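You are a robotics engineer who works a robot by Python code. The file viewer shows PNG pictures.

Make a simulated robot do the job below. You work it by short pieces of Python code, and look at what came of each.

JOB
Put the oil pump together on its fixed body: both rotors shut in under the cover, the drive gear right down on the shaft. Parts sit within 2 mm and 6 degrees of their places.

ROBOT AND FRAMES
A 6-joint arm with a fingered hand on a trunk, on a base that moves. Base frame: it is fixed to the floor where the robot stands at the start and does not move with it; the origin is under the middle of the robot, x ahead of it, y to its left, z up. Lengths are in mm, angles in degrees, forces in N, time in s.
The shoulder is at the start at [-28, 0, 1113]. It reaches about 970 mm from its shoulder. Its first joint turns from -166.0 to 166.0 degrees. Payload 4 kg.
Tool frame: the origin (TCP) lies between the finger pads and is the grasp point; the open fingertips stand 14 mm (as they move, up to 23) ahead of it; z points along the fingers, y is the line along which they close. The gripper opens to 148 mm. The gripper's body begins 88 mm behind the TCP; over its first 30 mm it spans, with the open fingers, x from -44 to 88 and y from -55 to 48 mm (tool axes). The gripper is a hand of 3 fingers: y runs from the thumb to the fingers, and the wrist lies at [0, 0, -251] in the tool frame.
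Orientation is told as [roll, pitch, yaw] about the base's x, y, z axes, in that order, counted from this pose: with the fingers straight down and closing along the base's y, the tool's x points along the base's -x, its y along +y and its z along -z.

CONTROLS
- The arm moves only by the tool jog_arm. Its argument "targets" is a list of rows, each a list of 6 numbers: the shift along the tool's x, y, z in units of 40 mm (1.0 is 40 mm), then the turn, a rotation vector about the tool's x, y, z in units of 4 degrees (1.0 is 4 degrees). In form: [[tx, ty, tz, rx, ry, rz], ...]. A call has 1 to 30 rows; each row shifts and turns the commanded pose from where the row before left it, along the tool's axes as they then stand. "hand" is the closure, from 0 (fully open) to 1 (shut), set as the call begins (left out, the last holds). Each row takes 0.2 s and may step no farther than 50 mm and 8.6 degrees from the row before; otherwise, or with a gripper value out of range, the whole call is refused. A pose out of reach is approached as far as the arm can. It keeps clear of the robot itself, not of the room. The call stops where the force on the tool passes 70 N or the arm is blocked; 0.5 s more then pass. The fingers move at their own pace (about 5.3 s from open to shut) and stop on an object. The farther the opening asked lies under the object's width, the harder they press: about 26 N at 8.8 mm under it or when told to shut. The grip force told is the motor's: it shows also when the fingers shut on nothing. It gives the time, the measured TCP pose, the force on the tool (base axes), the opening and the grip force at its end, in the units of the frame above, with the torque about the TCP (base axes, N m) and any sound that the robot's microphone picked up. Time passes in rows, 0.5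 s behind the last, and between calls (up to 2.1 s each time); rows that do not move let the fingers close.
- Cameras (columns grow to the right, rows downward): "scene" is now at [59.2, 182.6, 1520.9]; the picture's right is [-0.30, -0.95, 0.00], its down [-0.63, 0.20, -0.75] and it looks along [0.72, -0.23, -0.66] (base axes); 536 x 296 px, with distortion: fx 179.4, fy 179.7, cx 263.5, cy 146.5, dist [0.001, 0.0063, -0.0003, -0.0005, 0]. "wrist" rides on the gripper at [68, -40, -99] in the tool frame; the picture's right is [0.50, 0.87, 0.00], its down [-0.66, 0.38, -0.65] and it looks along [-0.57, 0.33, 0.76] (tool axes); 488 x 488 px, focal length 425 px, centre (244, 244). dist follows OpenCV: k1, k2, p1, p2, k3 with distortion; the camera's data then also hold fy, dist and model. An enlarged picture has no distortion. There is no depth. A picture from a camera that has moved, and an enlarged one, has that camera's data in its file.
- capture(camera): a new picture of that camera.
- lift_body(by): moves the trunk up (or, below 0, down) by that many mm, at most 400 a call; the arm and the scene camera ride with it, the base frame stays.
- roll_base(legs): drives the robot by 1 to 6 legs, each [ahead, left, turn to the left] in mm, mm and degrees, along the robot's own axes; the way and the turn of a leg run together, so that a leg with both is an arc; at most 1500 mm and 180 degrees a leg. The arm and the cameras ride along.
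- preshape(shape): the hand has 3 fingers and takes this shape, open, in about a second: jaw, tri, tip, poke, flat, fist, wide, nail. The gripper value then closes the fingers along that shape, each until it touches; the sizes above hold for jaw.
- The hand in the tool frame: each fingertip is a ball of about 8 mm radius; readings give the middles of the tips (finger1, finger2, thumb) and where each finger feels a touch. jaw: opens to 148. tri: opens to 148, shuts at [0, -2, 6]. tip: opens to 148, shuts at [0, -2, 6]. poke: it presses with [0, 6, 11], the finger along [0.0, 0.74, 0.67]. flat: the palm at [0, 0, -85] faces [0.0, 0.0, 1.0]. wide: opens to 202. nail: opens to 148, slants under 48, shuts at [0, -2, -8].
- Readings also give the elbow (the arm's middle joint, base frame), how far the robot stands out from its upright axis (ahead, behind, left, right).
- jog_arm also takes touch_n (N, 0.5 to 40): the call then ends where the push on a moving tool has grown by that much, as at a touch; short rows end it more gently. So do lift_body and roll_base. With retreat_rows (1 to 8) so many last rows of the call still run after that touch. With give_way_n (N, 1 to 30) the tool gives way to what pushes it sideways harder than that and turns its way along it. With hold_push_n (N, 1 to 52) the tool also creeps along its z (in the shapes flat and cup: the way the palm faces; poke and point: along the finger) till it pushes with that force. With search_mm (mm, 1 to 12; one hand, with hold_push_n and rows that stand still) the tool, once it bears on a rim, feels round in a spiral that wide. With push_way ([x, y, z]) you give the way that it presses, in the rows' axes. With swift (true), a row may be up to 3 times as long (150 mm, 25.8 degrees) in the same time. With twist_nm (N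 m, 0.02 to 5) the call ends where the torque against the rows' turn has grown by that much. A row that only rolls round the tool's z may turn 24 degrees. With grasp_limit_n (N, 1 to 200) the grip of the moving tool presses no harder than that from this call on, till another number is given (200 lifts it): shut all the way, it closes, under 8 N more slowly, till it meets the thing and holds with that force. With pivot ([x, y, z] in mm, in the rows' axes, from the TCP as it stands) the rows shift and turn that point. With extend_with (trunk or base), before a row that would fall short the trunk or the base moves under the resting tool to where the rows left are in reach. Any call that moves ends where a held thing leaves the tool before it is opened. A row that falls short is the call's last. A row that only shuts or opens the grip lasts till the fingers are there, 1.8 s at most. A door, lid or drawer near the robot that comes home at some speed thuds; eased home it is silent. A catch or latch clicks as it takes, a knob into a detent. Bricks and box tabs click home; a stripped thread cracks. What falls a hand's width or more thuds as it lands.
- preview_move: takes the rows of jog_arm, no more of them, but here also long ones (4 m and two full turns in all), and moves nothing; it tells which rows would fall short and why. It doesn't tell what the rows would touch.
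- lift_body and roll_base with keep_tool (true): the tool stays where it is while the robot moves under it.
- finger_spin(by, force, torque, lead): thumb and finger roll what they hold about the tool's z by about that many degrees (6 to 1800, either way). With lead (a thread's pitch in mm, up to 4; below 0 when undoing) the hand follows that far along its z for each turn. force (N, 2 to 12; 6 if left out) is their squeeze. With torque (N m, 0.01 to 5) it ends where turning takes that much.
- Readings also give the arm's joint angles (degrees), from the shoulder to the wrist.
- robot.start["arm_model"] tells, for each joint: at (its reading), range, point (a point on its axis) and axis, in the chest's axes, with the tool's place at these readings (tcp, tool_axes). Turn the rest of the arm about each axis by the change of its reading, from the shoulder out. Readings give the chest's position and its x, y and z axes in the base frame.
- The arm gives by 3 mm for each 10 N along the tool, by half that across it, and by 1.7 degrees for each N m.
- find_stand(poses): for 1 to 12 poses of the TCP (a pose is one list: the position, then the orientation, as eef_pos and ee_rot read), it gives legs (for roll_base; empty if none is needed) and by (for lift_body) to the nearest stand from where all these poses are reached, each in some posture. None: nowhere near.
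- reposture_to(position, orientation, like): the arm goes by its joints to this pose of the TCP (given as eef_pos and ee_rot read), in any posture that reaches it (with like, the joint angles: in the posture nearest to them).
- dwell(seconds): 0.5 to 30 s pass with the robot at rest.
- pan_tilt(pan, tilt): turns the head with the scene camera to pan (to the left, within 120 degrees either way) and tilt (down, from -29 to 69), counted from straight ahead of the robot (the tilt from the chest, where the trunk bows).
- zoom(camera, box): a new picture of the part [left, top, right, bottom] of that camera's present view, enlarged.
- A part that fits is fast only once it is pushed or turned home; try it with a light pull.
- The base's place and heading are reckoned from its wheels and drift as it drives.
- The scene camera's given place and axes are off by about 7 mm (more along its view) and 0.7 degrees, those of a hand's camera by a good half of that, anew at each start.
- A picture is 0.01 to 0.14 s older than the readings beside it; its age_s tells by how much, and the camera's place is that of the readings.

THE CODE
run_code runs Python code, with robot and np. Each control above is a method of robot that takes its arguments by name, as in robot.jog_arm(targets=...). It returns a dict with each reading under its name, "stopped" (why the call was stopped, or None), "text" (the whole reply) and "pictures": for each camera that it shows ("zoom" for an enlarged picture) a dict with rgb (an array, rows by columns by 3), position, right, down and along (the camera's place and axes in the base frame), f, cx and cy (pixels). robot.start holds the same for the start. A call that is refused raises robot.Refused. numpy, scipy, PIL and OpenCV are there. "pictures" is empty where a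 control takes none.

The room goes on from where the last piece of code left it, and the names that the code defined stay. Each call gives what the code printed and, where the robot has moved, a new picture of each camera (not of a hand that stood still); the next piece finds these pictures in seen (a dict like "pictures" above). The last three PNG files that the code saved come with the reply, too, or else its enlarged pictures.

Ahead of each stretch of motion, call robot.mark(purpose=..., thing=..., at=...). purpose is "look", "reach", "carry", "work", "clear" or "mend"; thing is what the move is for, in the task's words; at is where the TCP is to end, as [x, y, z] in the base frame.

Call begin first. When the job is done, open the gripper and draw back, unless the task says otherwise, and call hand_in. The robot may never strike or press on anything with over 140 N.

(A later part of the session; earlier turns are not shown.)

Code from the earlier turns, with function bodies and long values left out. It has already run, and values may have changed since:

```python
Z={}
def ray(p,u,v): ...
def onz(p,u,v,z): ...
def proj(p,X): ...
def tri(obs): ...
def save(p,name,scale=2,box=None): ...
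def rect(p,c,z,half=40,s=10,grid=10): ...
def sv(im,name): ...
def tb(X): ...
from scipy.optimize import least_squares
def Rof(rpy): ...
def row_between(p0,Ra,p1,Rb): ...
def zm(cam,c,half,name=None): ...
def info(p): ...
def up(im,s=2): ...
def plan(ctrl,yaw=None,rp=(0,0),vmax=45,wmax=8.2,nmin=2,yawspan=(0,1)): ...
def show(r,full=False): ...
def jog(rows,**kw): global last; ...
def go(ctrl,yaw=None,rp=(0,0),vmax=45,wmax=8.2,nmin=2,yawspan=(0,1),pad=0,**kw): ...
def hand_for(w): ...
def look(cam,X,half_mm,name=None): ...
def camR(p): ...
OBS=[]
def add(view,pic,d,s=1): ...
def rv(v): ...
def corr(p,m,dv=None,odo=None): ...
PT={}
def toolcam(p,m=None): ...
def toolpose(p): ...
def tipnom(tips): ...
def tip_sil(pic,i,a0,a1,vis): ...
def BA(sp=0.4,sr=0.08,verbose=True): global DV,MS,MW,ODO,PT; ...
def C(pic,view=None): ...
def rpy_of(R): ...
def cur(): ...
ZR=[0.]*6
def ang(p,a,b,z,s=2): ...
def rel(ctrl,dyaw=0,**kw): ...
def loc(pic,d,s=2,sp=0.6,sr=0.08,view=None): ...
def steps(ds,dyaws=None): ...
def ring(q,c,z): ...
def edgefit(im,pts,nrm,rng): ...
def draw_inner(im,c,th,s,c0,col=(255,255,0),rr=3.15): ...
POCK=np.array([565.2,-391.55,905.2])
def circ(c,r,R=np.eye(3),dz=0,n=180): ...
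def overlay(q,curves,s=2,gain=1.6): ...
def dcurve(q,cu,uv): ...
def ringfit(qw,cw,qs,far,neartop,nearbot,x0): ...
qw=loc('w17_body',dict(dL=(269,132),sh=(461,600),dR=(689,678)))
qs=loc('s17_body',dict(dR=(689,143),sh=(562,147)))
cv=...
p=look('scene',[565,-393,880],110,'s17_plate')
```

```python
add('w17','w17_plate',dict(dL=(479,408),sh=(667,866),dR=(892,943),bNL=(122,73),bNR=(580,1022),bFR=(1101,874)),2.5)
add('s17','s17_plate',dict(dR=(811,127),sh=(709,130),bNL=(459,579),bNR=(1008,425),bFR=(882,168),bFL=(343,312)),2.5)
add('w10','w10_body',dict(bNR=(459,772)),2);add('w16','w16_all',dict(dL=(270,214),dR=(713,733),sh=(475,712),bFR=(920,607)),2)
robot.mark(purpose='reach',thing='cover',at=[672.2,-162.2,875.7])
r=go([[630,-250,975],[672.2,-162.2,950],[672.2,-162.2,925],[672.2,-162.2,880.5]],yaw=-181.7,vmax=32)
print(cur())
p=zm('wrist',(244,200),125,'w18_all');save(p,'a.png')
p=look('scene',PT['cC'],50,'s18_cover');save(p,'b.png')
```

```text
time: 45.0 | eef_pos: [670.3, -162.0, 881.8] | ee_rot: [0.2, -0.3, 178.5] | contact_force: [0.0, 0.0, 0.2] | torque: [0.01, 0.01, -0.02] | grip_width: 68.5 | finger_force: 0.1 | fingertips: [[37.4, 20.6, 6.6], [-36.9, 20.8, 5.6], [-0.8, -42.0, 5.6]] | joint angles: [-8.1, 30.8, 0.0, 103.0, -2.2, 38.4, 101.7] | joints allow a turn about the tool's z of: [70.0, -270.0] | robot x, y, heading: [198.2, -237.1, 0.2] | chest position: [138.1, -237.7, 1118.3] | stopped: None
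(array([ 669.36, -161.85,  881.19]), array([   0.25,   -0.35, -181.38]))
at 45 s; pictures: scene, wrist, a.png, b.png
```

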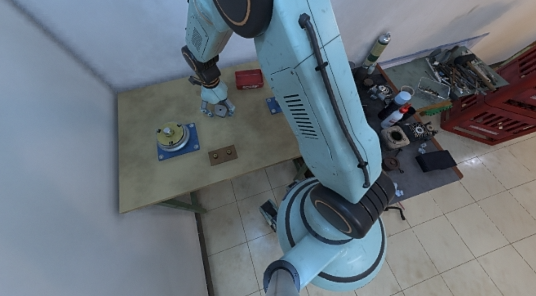

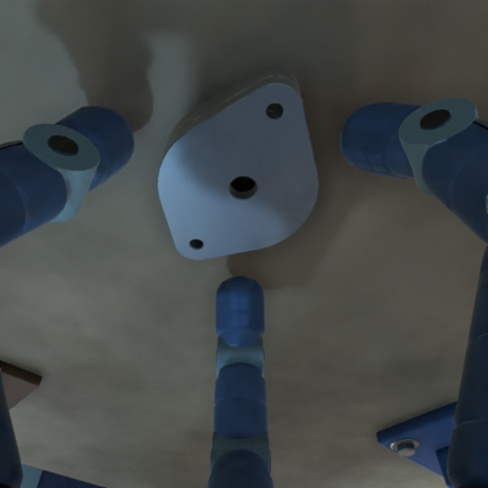

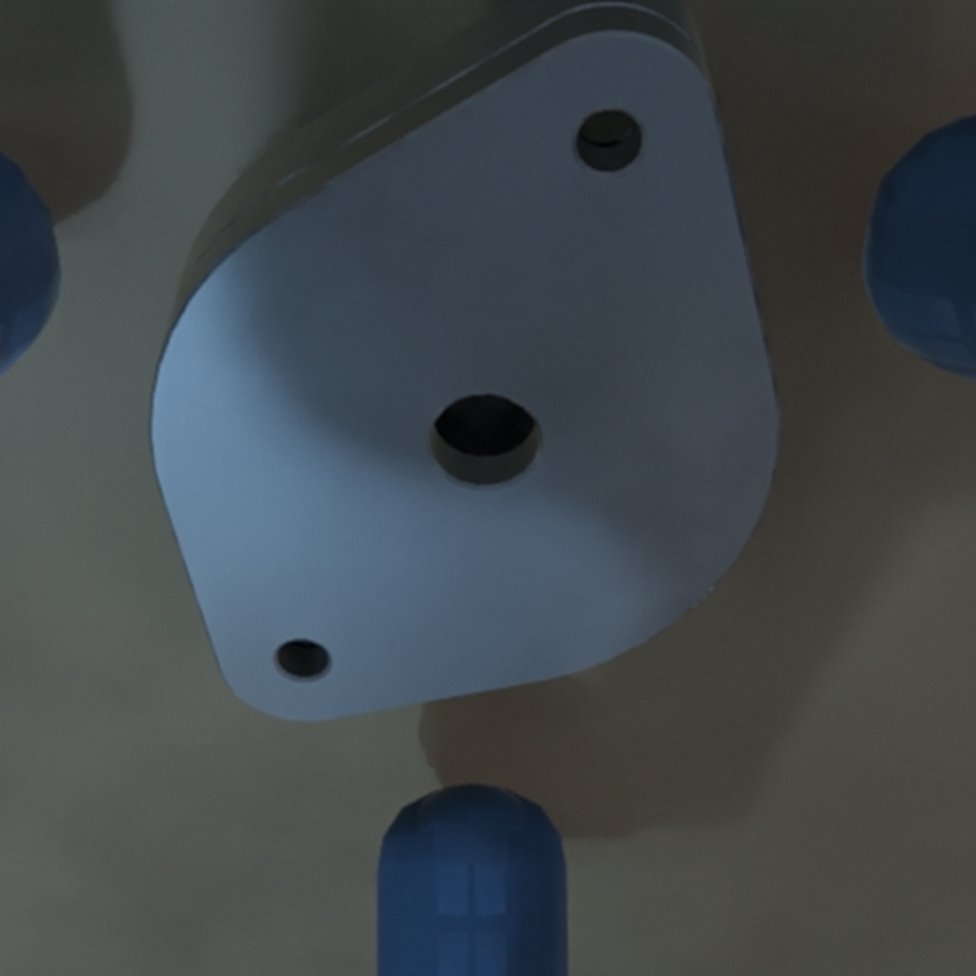

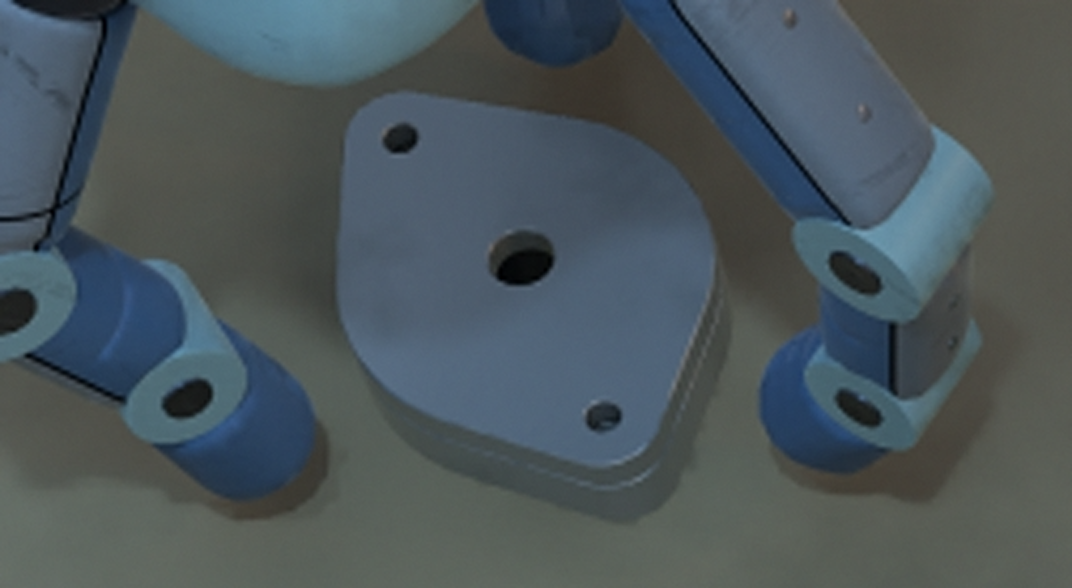

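```python
add('w18','w18_all',dict(cF=(608,142),cC=(485,441),cN=(302,661)),2)
add('s18','s18_cover',dict(cF=(400,137),cC=(521,257),cN=(603,415)),2)
BA(sp=0.6,sr=0.06)
print(toolpose(Z['w18_all'])[0]+DV['w18'][:3])
```

```text
code17:22: RuntimeWarning: invalid value encountered in sqrt
  MW,MS,ODO,DV,PT=unpack(s.x);sd=unpack(np.sqrt(np.diag(np.linalg.inv(s.jac.T@s.jac))))
cost 57.59209257474516 n 262 max px 1.757595692093446 sil rms 0.3659585973557964 dr 0.2287002392078017
MW [ 2.07  1.98  2.13 -0.55 -0.14  0.44] [0.18 0.23 0.39 0.07 0.06 0.07]
MS [-2.48 -1.23  4.89 -0.33  0.22 -0.1 ] [1.55 1.58 1.15 0.13 0.11 0.08]
odo [-4.09 -2.2   0.34]
s0 [-0.12  0.04  0.08 -0.01 -0.01 -0.01]
s1 [ 0.21 -0.14 -0.03 -0.02  0.01  0.02]
s10 [-0.01 -0.02 -0.    0.   -0.   -0.01]
s17 [-0.02  0.06 -0.02  0.01 -0.   -0.  ]
s18 [-0.07  0.05 -0.06  0.01  0.01  0.  ]
s7 [ 0.01  0.01 -0.03  0.01 -0.01 -0.  ]
w0 [ 0.1  -0.06  0.12  0.04  0.03  0.  ]
w1 [-0.44  0.34 -0.   -0.01 -0.01 -0.03]
w10 [ 0.65  0.04  0.09 -0.02 -0.    0.01]
w16 [ 0.33  0.67  0.12  0.01 -0.   -0.  ]
w17 [-0.29 -0.08 -0.03  0.01  0.    0.  ]
w18 [ 0.41 -0.63 -0.11 -0.01 -0.01  0.01]
w2 [0.01 0.15 0.26 0.   0.01 0.06]
w3 [-0.5  -1.41 -0.35 -0.03  0.01 -0.04]
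w4 [-0.56 -0.43  0.53  0.01 -0.04  0.  ]
w7 [ 0.35  0.62 -0.66  0.03 -0.   -0.  ]
w8 [ 0.08  0.06  0.17 -0.   -0.   -0.  ]
w9 [-0.11  0.72 -0.06  0.01  0.01 -0.  ]
A1 [ 554.66 -399.86  900.45] [0.29 0.24 0.48]
A2 [ 557.68 -398.95  900.73] [0.29 0.24 0.49]
A3 [ 561.66 -385.53  900.51] [0.23 0.22 0.44]
A4 [ 560.68 -378.85  900.48] [0.23 0.22 0.44]
B1 [ 569.52 -404.21  900.55] [0.24 0.23 0.45]
B2 [ 567.4  -401.65  900.62] [0.24 0.23 0.44]
B3 [ 571.12 -388.36  900.28] [0.26 0.27 0.57]
B4 [ 575.58 -383.09  900.31] [0.25 0.25 0.56]
bFL [ 843.99 -538.64  490.32] [nan nan nan]
bFR [ 577.87 -447.81  872.2 ] [0.31 0.6  0.86]
bNL [ 550.45 -339.46  872.83] [0.34 0.31 0.78]
bNR [ 524.35 -432.18  872.13] [0.37 0.42 0.74]
cC [ 673.97 -162.07  872.47] [0.38 0.35 0.54]
cF [ 699.37 -158.04  872.45] [0.38 0.37 0.56]
cN [ 646.56 -158.85  872.53] [0.37 0.34 0.52]
dL [ 568.13 -366.46  911.37] [0.22 0.21 0.43]
dR [ 568.15 -419.04  911.23] [0.24 0.23 0.43]
gC [ 686.16 -554.4   868.14] [0.62 0.39 0.77]
i10 [ 564.44 -393.78  913.38] [0.27 0.29 0.56]
i7 [ 569.3  -389.83  967.3 ] [0.28 0.29 0.49]
iC [ 489.01 -224.96  872.33] [0.28 0.3  0.48]
oC [ 772.97 -212.14  871.69] [0.54 0.44 0.68]
sh [ 564.59 -393.52  930.62] [0.23 0.22 0.41]
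[ 669.77 -162.48  881.08]
at 45 s; pictures: none, as the robot has not moved
```

```python
OBS[:]=[o for o in OBS if o[2]!='bFL'];PT['bFL']=onz(C('s17_plate'),343/2.5,312/2.5,872.3)
r=jog(steps([[1.6,0.4,-2.8],[0.4,0.1,-2.2]],[-0.3])+[ZR]*3,hand=1.0,grasp_limit_n=15)
print(cur())
p=zm('wrist',(244,200),125,'w19_all');save(p,'a.png')
p=look('scene',PT['cC'],50,'s19_cover');save(p,'b.png')
```

```text
time: 46.4 | eef_pos: [671.4, -161.3, 875.7] | ee_rot: [0.2, -0.1, 178.2] | contact_force: [1.1, -0.5, 0.4] | mean force: [-0.31, 0.16, 0.32] | torque: [-0.03, 0.02, -0.01] | grip_width: 46.0 | finger_force: 15.0 | fingertips: [[25.8, 16.3, 5.0], [-26.1, 16.1, 4.5], [0.1, -28.9, 6.2]] | touch: [[22.3, 12.2, 5.4], [-23.5, 12.2, 4.8], [0.5, -22.5, 6.5]] | joint angles: [-8.1, 31.6, 0.0, 102.5, -2.2, 37.9, 102.2] | joints allow a turn about the tool's z of: [70.0, -270.0] | robot x, y, heading: [198.2, -237.1, 0.2] | chest position: [138.0, -237.8, 1118.3] | stopped: None
(array([ 670.81, -162.31,  875.18]), array([   0.23,   -0.27, -181.97]))
at 46 s; pictures: scene, wrist, a.png, b.png
```

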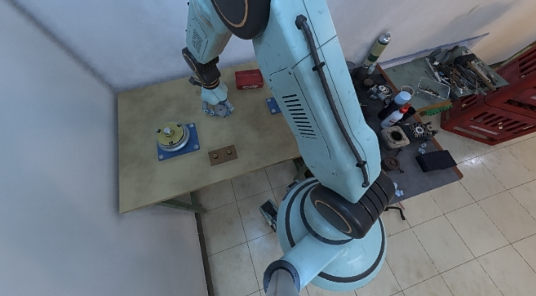

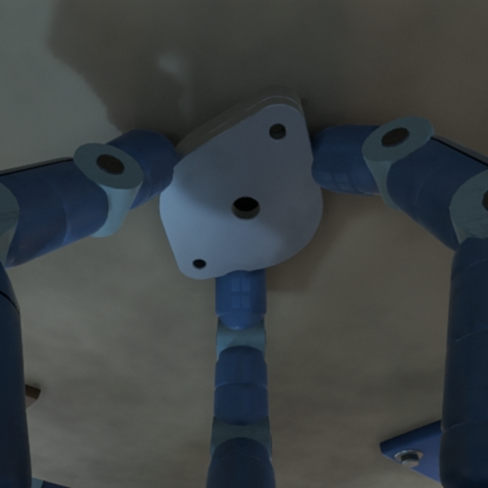

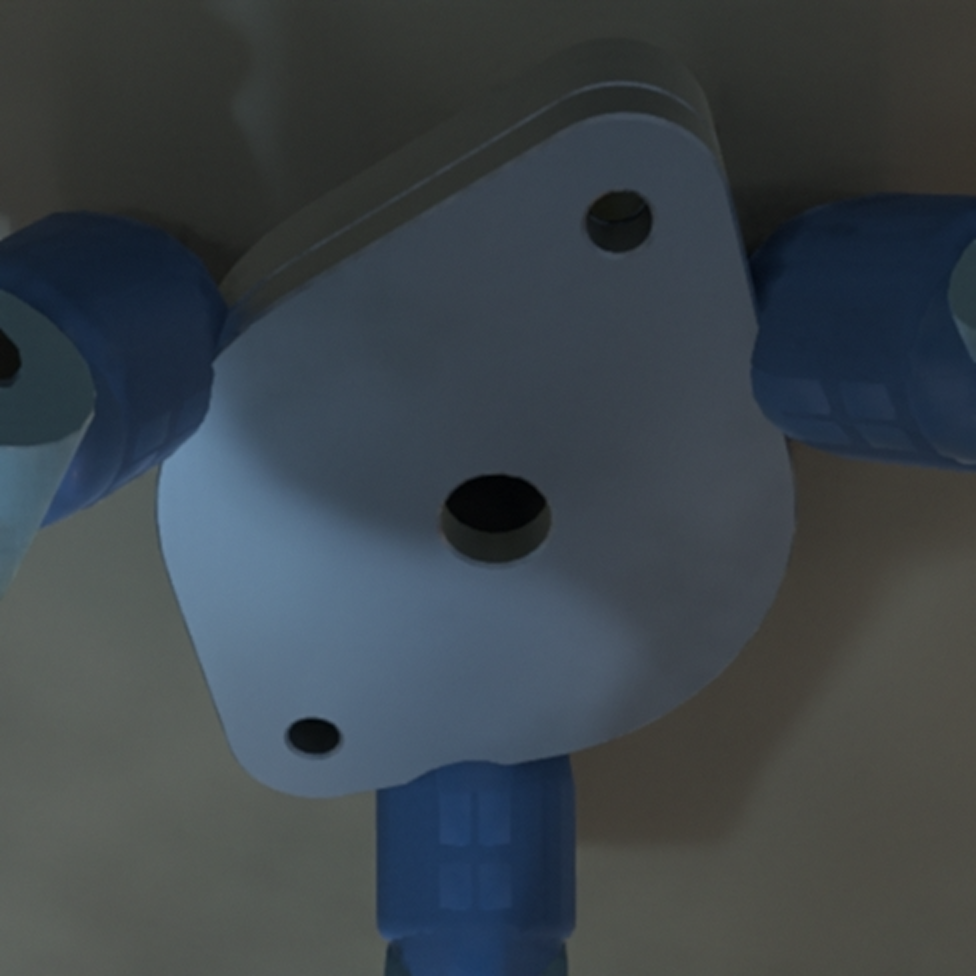

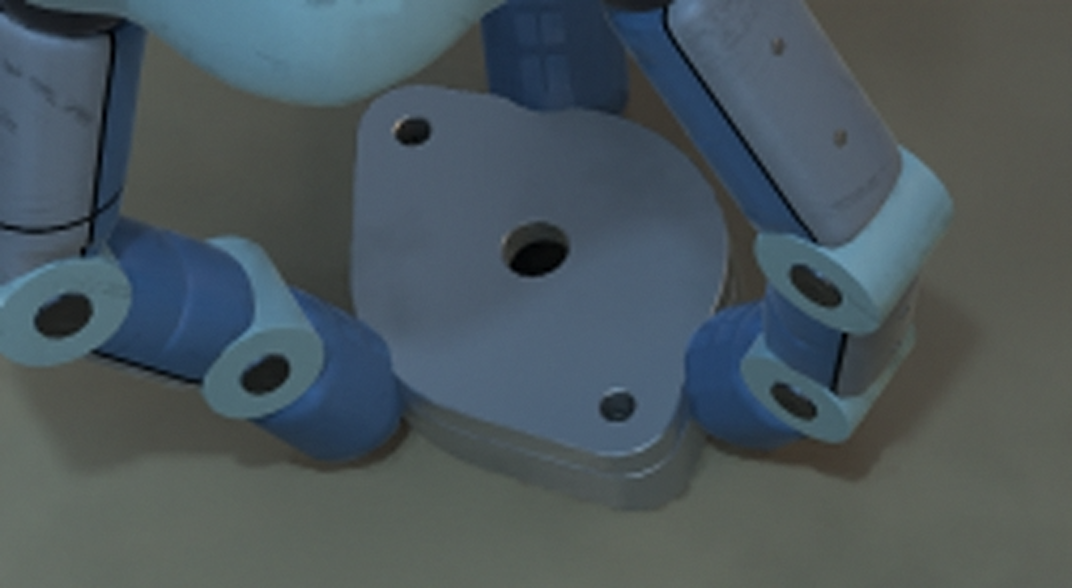

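```python
CM={k:PT[k]-PT['cC'] for k in ('cC','cF','cN')}
for k in CM: CM[k][2]=0
def cov_pts(x): return {k:np.array(x[:3])+rv([0,0,x[3]])@v for k,v in CM.items()}
def covfit(views,x0):
    def f(x):
        P=cov_pts(x);return np.ravel([proj(q,P[k])-np.array(uv)/2 for q,d in views for k,uv in d.items()])
    o=least_squares(f,x0);print('cover',o.x,'res',o.fun);return o.x
o=least_squares(lambda x:np.ravel([(cov_pts([x[0],x[1],0,x[2]])[a]-PT[b])[:2] for a,b in (('cC','sh'),('cF','dR'),('cN','dL'))]),[565,-393,-90]);print(o.x,o.fun);CT=o.x
x=covfit([(C('w19_all'),dict(cF=(618,223),cC=(495,520),cN=(313,738)))],[674,-163,872.4,0])
p0,e0=cur();dy=CT[2]-x[3];off=rv([0,0,dy])@(x[:3]-p0);T=np.r_[CT[:2]-off[:2],950.5];print(off,T,e0[2]+dy)
robot.mark(purpose='carry',thing='cover',at=[float(T[0]),float(T[1]),920.5])
r=go([[p0[0],p0[1],940],[650,-200,985],[T[0]+5,T[1]+10,985],T],yaw=e0[2]+dy,rp=(0.2,-0.2),vmax=26,yawspan=(0.05,0.95))
print(cur())
p=zm('wrist',(244,170),150,'w20_all');save(p,'a.png')
p=look('scene',[565,-393,925],60,'s20_body');save(p,'b.png')
```

```text
[ 564.54 -393.64  -90.86] [-0.06 -0.12  0.02 -0.05  0.04  0.17]
cover [ 672.85 -163.91  873.      0.41] res [-0.03 -0.11  0.03  0.27 -0.   -0.17]
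[-1.65 -2.01 -2.18] [ 566.18 -391.63  950.5 ] -273.2405904353609
time: 49.6 | eef_pos: [568.6, -390.3, 947.8] | ee_rot: [0.1, -0.2, 86.8] | contact_force: [-0.3, 0.1, -0.4] | torque: [0.03, 0.01, 0.02] | grip_width: 45.4 | finger_force: 15.2 | fingertips: [[25.8, 16.3, 5.0], [-25.9, 14.9, 4.6], [-0.8, -28.0, 5.8]] | touch: [[22.4, 12.7, 4.3], [-22.8, 12.4, 4.8], [0.8, -23.5, 5.7]] | joint angles: [22.6, 15.4, 0.0, 117.6, 5.3, 39.6, 157.3] | joints allow a turn about the tool's z of: [10.0, -330.0] | robot x, y, heading: [198.2, -237.1, 0.2] | chest position: [138.0, -237.9, 1118.3] | stopped: None
(array([ 568.96, -390.71,  948.69]), array([  -0.04,   -0.26, -273.28]))
at 50 s; pictures: scene, wrist, a.png, b.png
```

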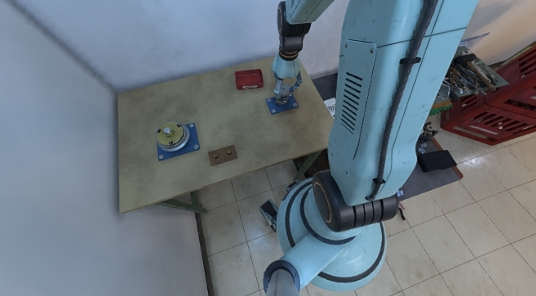

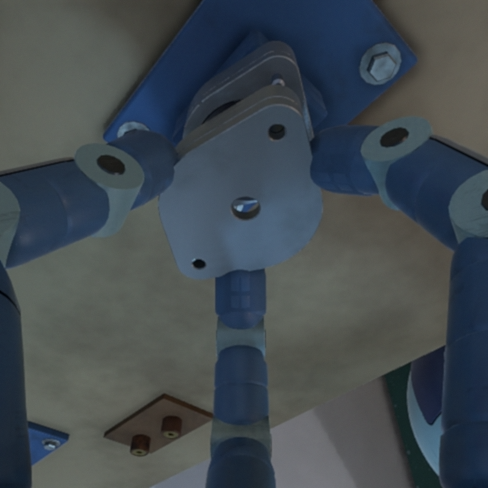

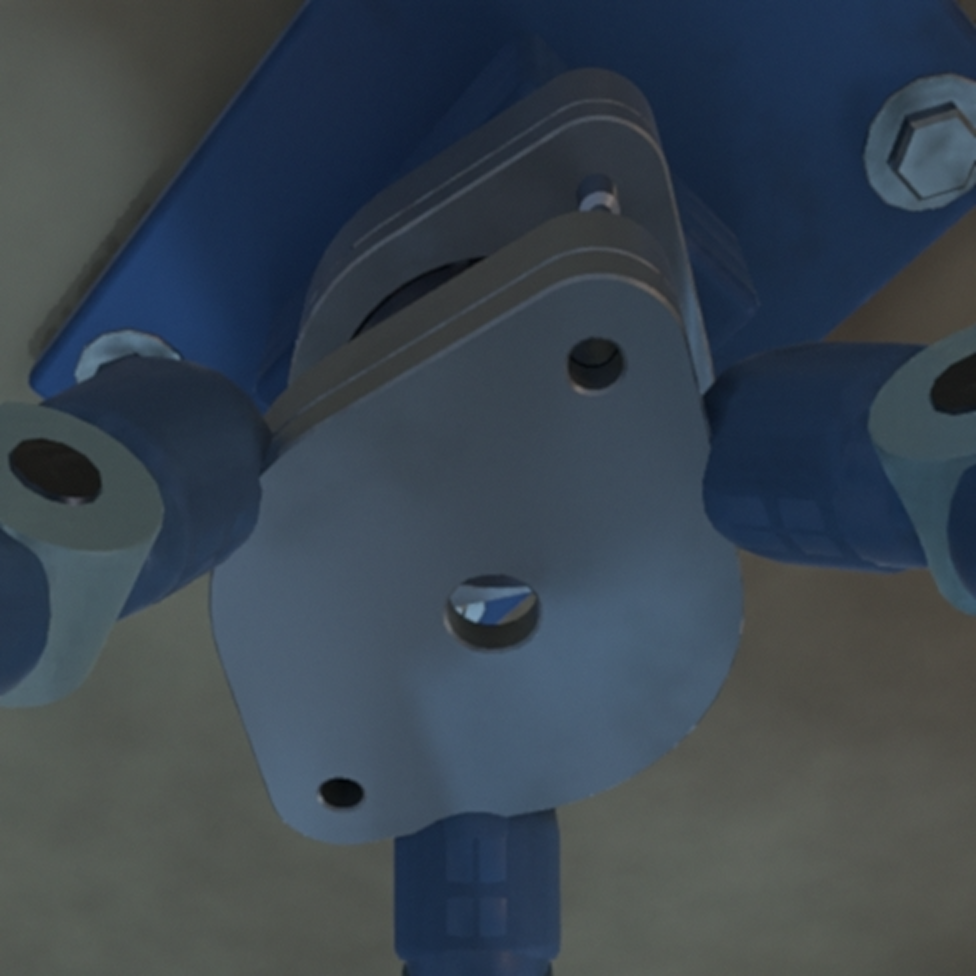

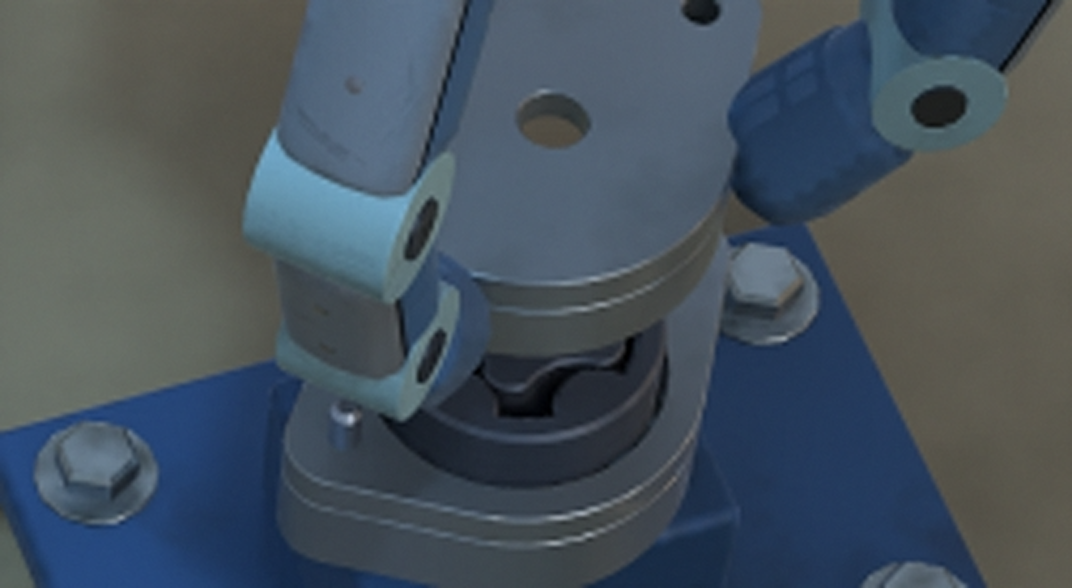

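```python
from scipy.spatial import ConvexHull
def hull(c,a,b,z,R=24.4,r=7.3):
    P=np.vstack([circ([c[0],c[1],z],R),circ([a[0],a[1],z],r),circ([b[0],b[1],z],r)]);h=ConvexHull(P[:,:2]).vertices;P=P[np.r_[h,h[0]]]
    L=np.r_[0,np.cumsum(np.linalg.norm(np.diff(P,axis=0),axis=1))];s=np.linspace(0,L[-1],300)
    return np.stack([np.interp(s,L,P[:,k]) for k in range(3)],1)
BODY=hull(POCK,PT['dL'],PT['dR'],905.0)
def covcurves(x):
    P=cov_pts(x);c=x[:3]+rv([0,0,x[3]-CT[2]])@np.r_[POCK[:2]-CT[:2],0]
    return [(hull(c,P['cN'],P['cF'],x[2]-.3),(255,255,0)),(circ(P['cC'],4.6),(255,255,0)),(circ(P['cF'],2.6),(255,255,0)),(circ(P['cN'],2.6),(255,255,0))]
qw=loc('w20_all',dict(dR=(600,213),bNR=(938,157)))
qs=loc('s20_body',dict(dL=(346,408),bFR=(765,272),bFL=(95,452)))
x=covfit([(qw,dict(cF=(596,366),cC=(492,613),cN=(341,794))),(qs,dict(cC=(553,118),cF=(701,9)))],[567,-392,946,-91])
print(CT[:2]-x[:2],CT[2]-x[3])
cv=covcurves(x)+[(BODY,(255,0,0)),(circ(POCK,19.5),(255,0,0))]
sv(overlay(qw,cv),'a.png');sv(overlay(qs,cv,3),'b.png')
```

```text
w20_all dv [ 0.22 -1.11  0.3  -0.09 -0.01  0.06] max px 0.9945308272551755
s20_body dv [ 0.02 -0.01  0.09  0.02 -0.01 -0.02] max px 0.40740574899848525
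cover [ 567.52 -393.84  946.59  -91.05] res [-0.1  -0.13  0.33  0.2  -0.33 -0.06 -0.12  0.65  0.19 -0.57]
[-2.98  0.2 ] 0.1899642648702411
at 50 s; pictures: a.png, b.png
```

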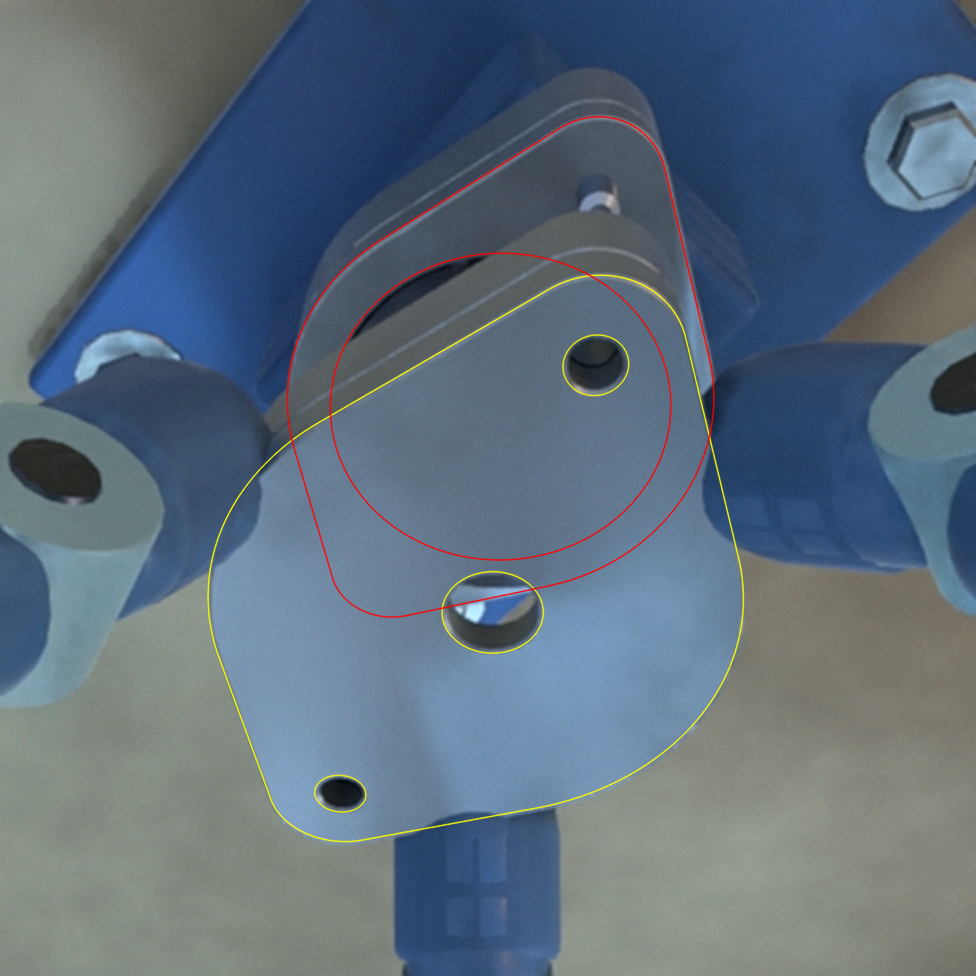

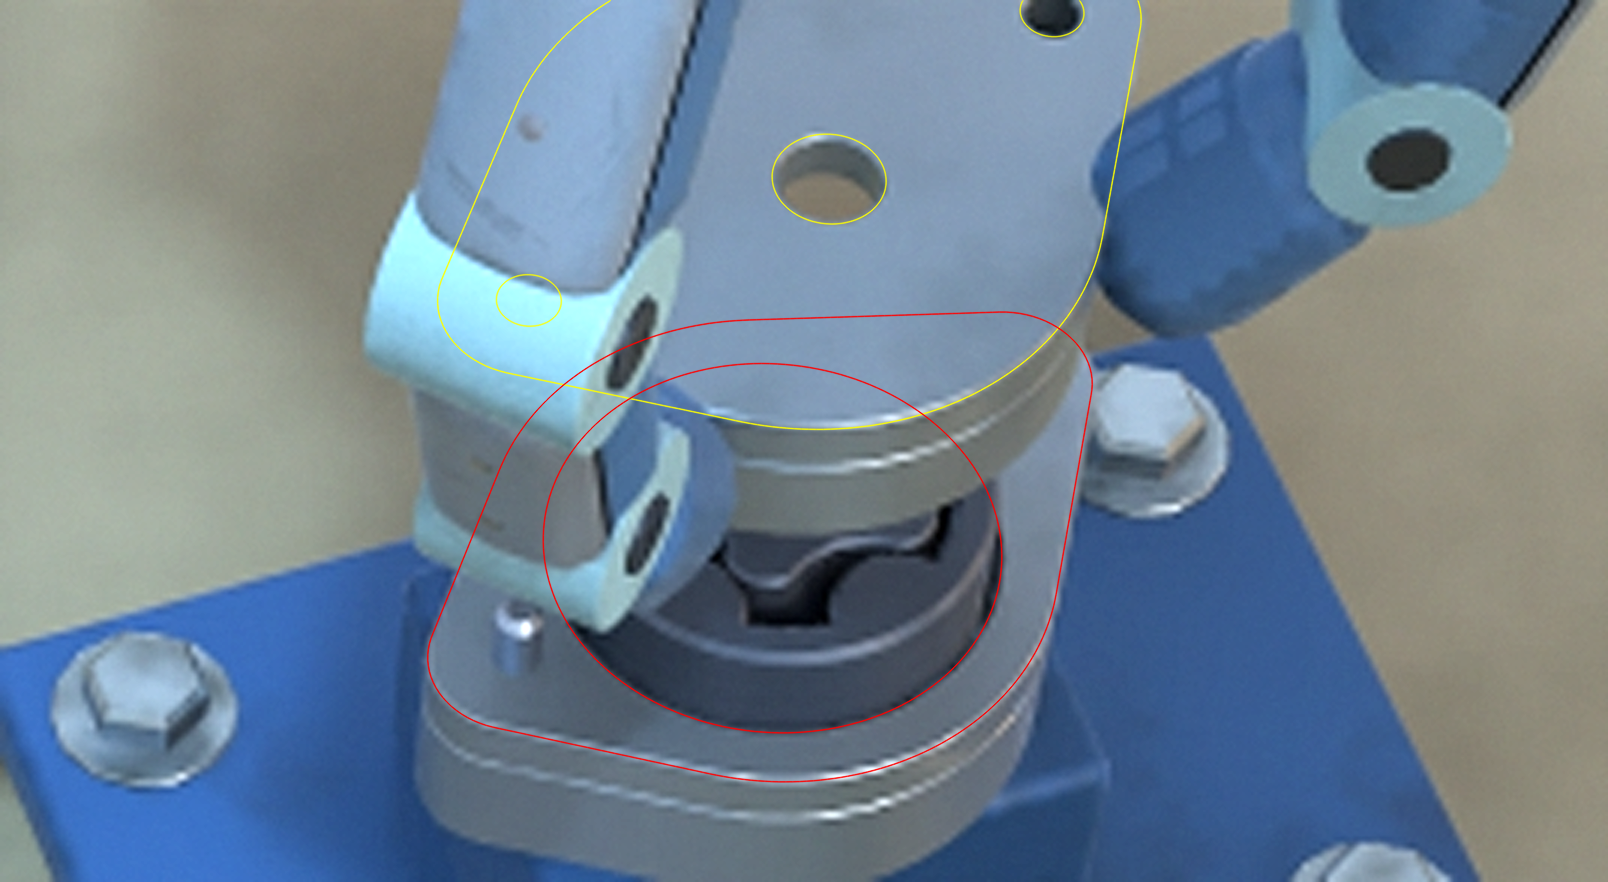

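```python
r=rel([[-2.7,0.2,-2],[-2.7,0.2,-9.0]],dyaw=0.2,rp=(0.15,-0.26),vmax=4)
print(cur())
p=zm('wrist',(256,180),150,'w21_all');save(p,'a.png')
p=look('scene',[565,-393,925],60,'s21_body');save(p,'b.png')
```

```text
time: 51.0 | eef_pos: [566.9, -389.4, 939.1] | ee_rot: [0.1, -0.2, 86.8] | contact_force: [0.7, 0.8, -0.4] | torque: [-0.02, 0.0, 0.0] | grip_width: 45.2 | finger_force: 14.9 | fingertips: [[27.3, 15.0, 5.2], [-25.9, 14.9, 4.6], [-0.2, -28.7, 6.4]] | touch: [[23.0, 11.8, 5.4], [-22.1, 10.6, 5.1], [-0.2, -23.4, 5.7]] | joint angles: [22.6, 16.1, 0.0, 118.5, 5.4, 38.0, 157.1] | joints allow a turn about the tool's z of: [10.0, -330.0] | robot x, y, heading: [198.2, -237.1, 0.2] | chest position: [138.0, -237.8, 1118.3] | stopped: None
(array([ 566.63, -389.48,  940.05]), array([   0.04,   -0.18, -273.2 ]))
at 51 s; pictures: scene, wrist, a.png, b.png
```

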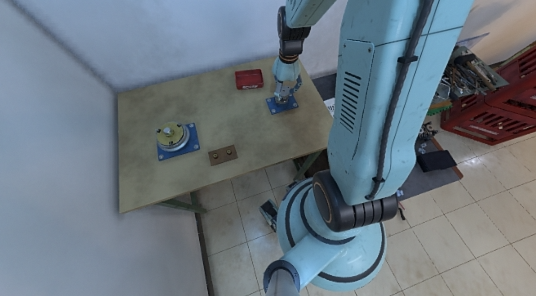

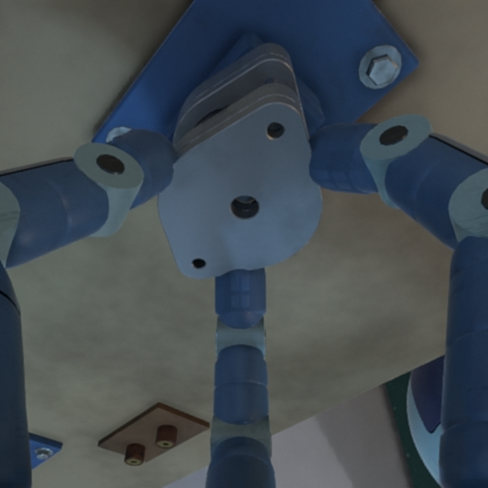

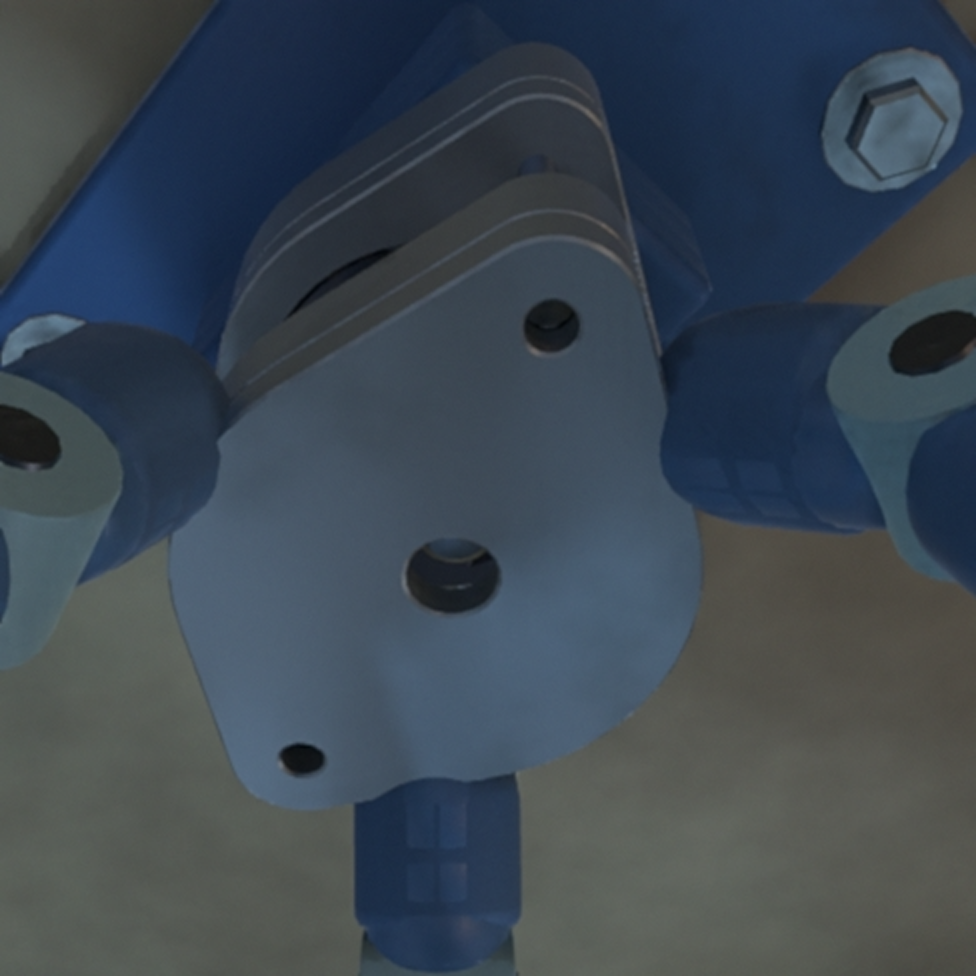

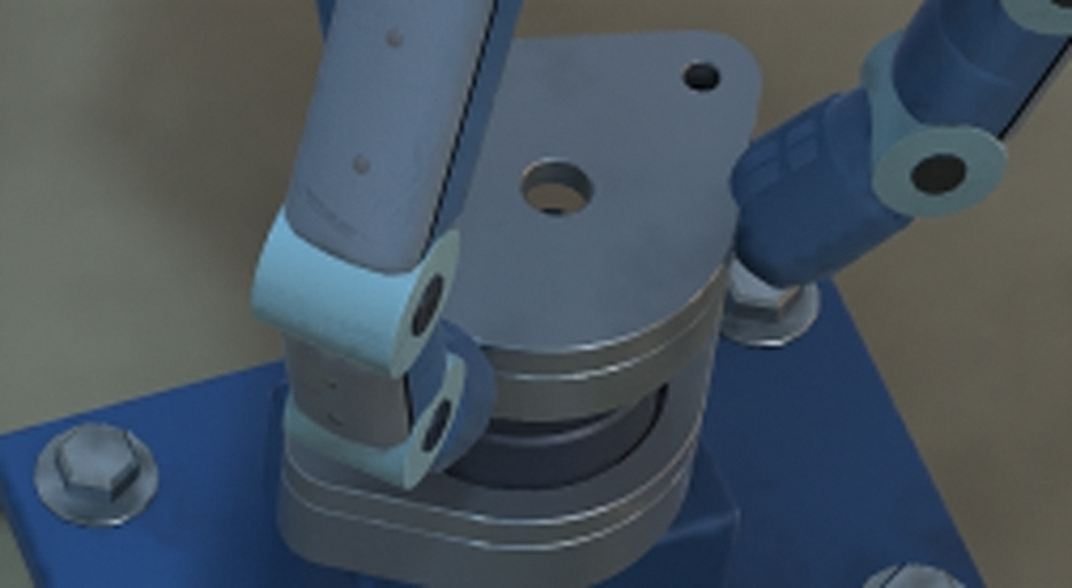

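```python
def loc(pic,d,s=2,sp=0.6,sr=0.06,view=None,curves=()):
    p=Z[pic];m=MW if p['cam']=='wrist' else MS
    def f(x):
        q=corr(p,m,x)
        return np.r_[np.ravel([proj(q,PT[k])-np.array(uv)/s for k,uv in d.items()])/0.7,np.array(sum([dcurve(q,cu,np.array(uv)/s) for cu,uv in curves],[]))/0.7,x/([sp]*3+[sr]*3)]
    o=least_squares(f,np.zeros(6));DV[view or pic.split('_')[0]]=o.x
    print(pic,'dv',o.x,'max px',np.abs(o.fun[:-6]).max()*0.7)
    return corr(p,m,o.x)
BODY=hull(POCK,PT['dL'],PT['dR'],905.1,24.3,7.2)
qw=loc('w21_all',dict(bNR=(901,134)),curves=[(BODY,[(545,95),(590,115),(400,175),(300,232),(250,280),(628,230)]),(circ(PT['sh'],3),[(454,558),(430,551),(476,551)])])
qs=loc('s21_body',dict(bFL=(95,454)),curves=[(BODY,[(530,522),(620,502),(400,499)])])
x=covfit([(qw,dict(cF=(551,327),cC=(452,577),cN=(301,760))),(qs,dict(cC=(557,185),cF=(701,75)))],[565,-392,937,-91])
print(CT[:2]-x[:2],CT[2]-x[3])
cv=covcurves(x)+[(BODY,(255,0,0)),(circ(POCK,19.5),(255,0,0)),(circ(PT['sh'],3),(255,0,0))]
sv(overlay(qw,cv),'a.png');sv(overlay(qs,cv,3),'b.png')
```

```text
w21_all dv [-0.49 -1.82  0.03 -0.05 -0.01  0.04] max px 2.051602166352727
s21_body dv [ 0.06  0.06 -0.09  0.    0.    0.  ] max px 0.6733091966134399
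cover [ 564.91 -393.49  937.73  -90.36] res [-0.26  0.16 -0.56  0.1   0.1  -0.13  0.19  0.72  0.84 -0.44]
[-0.37 -0.15] -0.5017505813365233
at 51 s; pictures: a.png, b.png
```

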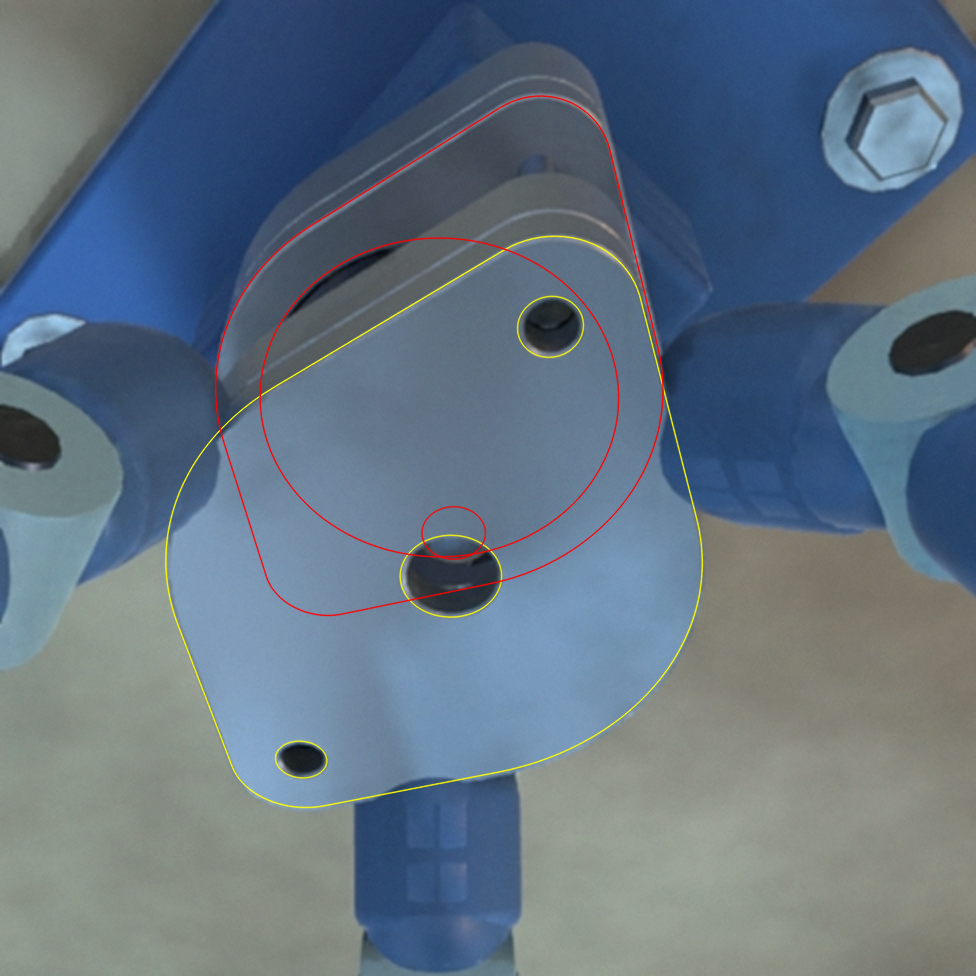

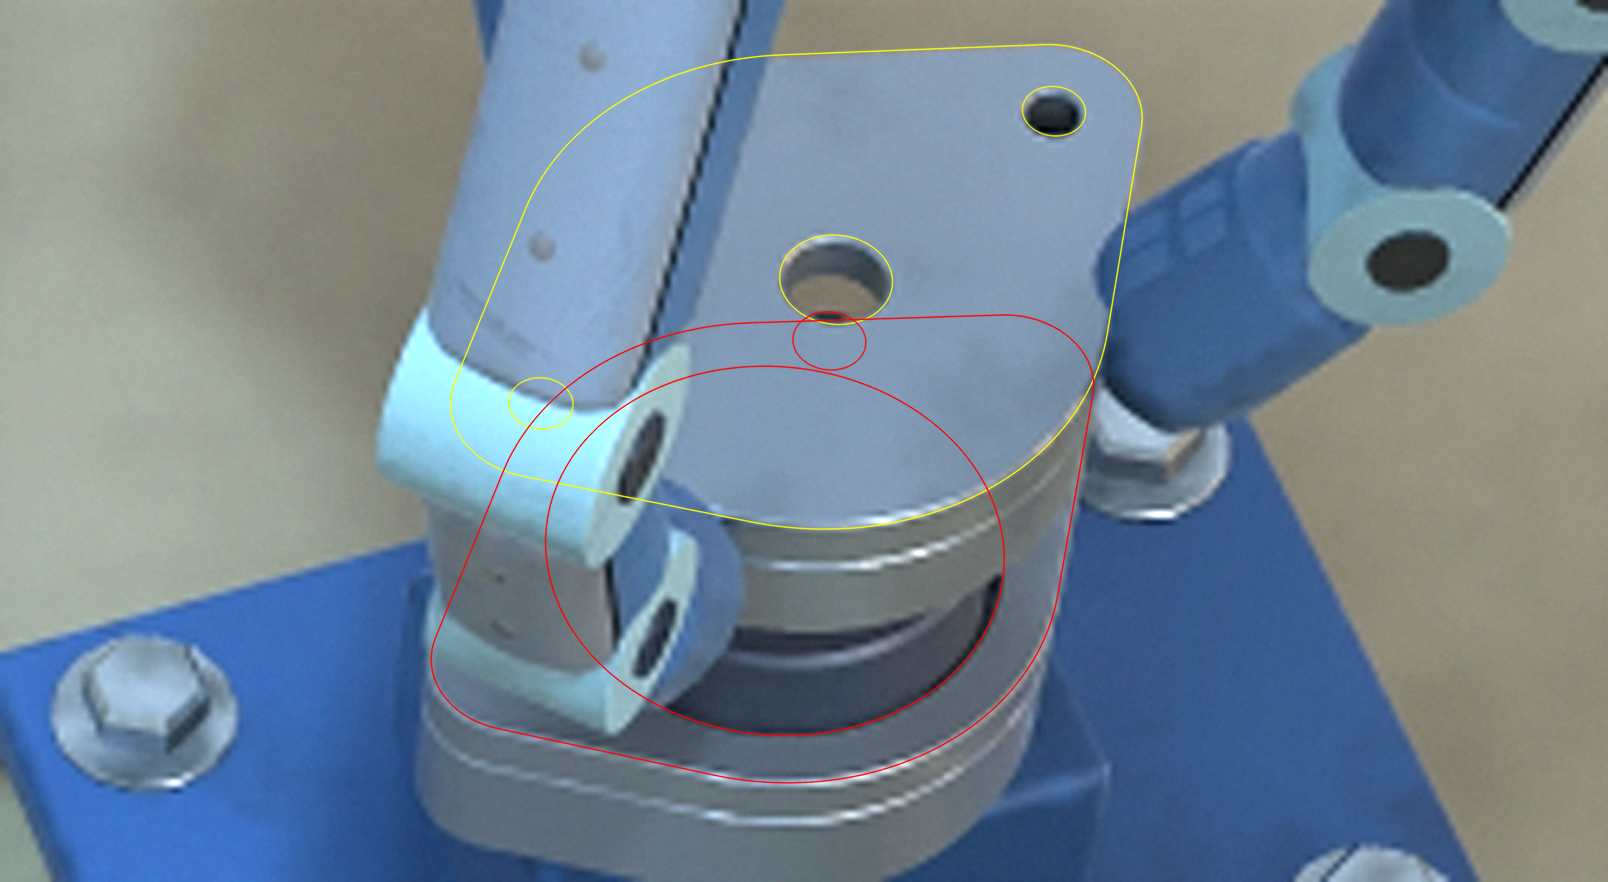

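```python
r=jog(steps([[-0.35,-0.15,-0.8]]+[[0,0,-1]]*4+[[0,0,-2]]*3+[[0,0,-1]]*12,[-0.5]),touch_n=5)
print(cur())
p=zm('wrist',(256,180),150,'w22_all');save(p,'a.png')
p=look('scene',[565,-393,915],60,'s22_body');save(p,'b.png')
```

```text
time: 55.5 | eef_pos: [566.6, -390.8, 920.6] | ee_rot: [0.1, -0.2, 86.8] | contact_force: [-2.3, 1.4, 1.3] | torque: [0.02, -0.06, -0.01] | grip_width: 45.2 | finger_force: 14.8 | fingertips: [[27.3, 15.0, 5.2], [-25.9, 14.9, 4.6], [-0.2, -28.7, 6.4]] | touch: [[23.8, 11.9, 5.6], [-23.3, 10.8, 5.5], [-0.1, -23.7, 5.7]] | joint angles: [22.5, 18.3, 0.0, 119.1, 5.8, 35.1, 156.7] | joints allow a turn about the tool's z of: [10.0, -330.0] | robot x, y, heading: [198.2, -237.1, 0.2] | chest position: [137.7, -237.6, 1118.2] | stopped in row 20: the force on the tool changed by as much as was asked; the commanded pose now lies on the row's line, as far along as the tool got | stopped: stopped in row 20: the force on the tool changed by as much as was asked; the commanded pose now lies on the row's line, as far along as the tool got
(array([ 566.12, -392.24,  920.82]), array([   0.02,   -0.25, -273.08]))
at 55 s; pictures: scene, wrist, a.png, b.png
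```

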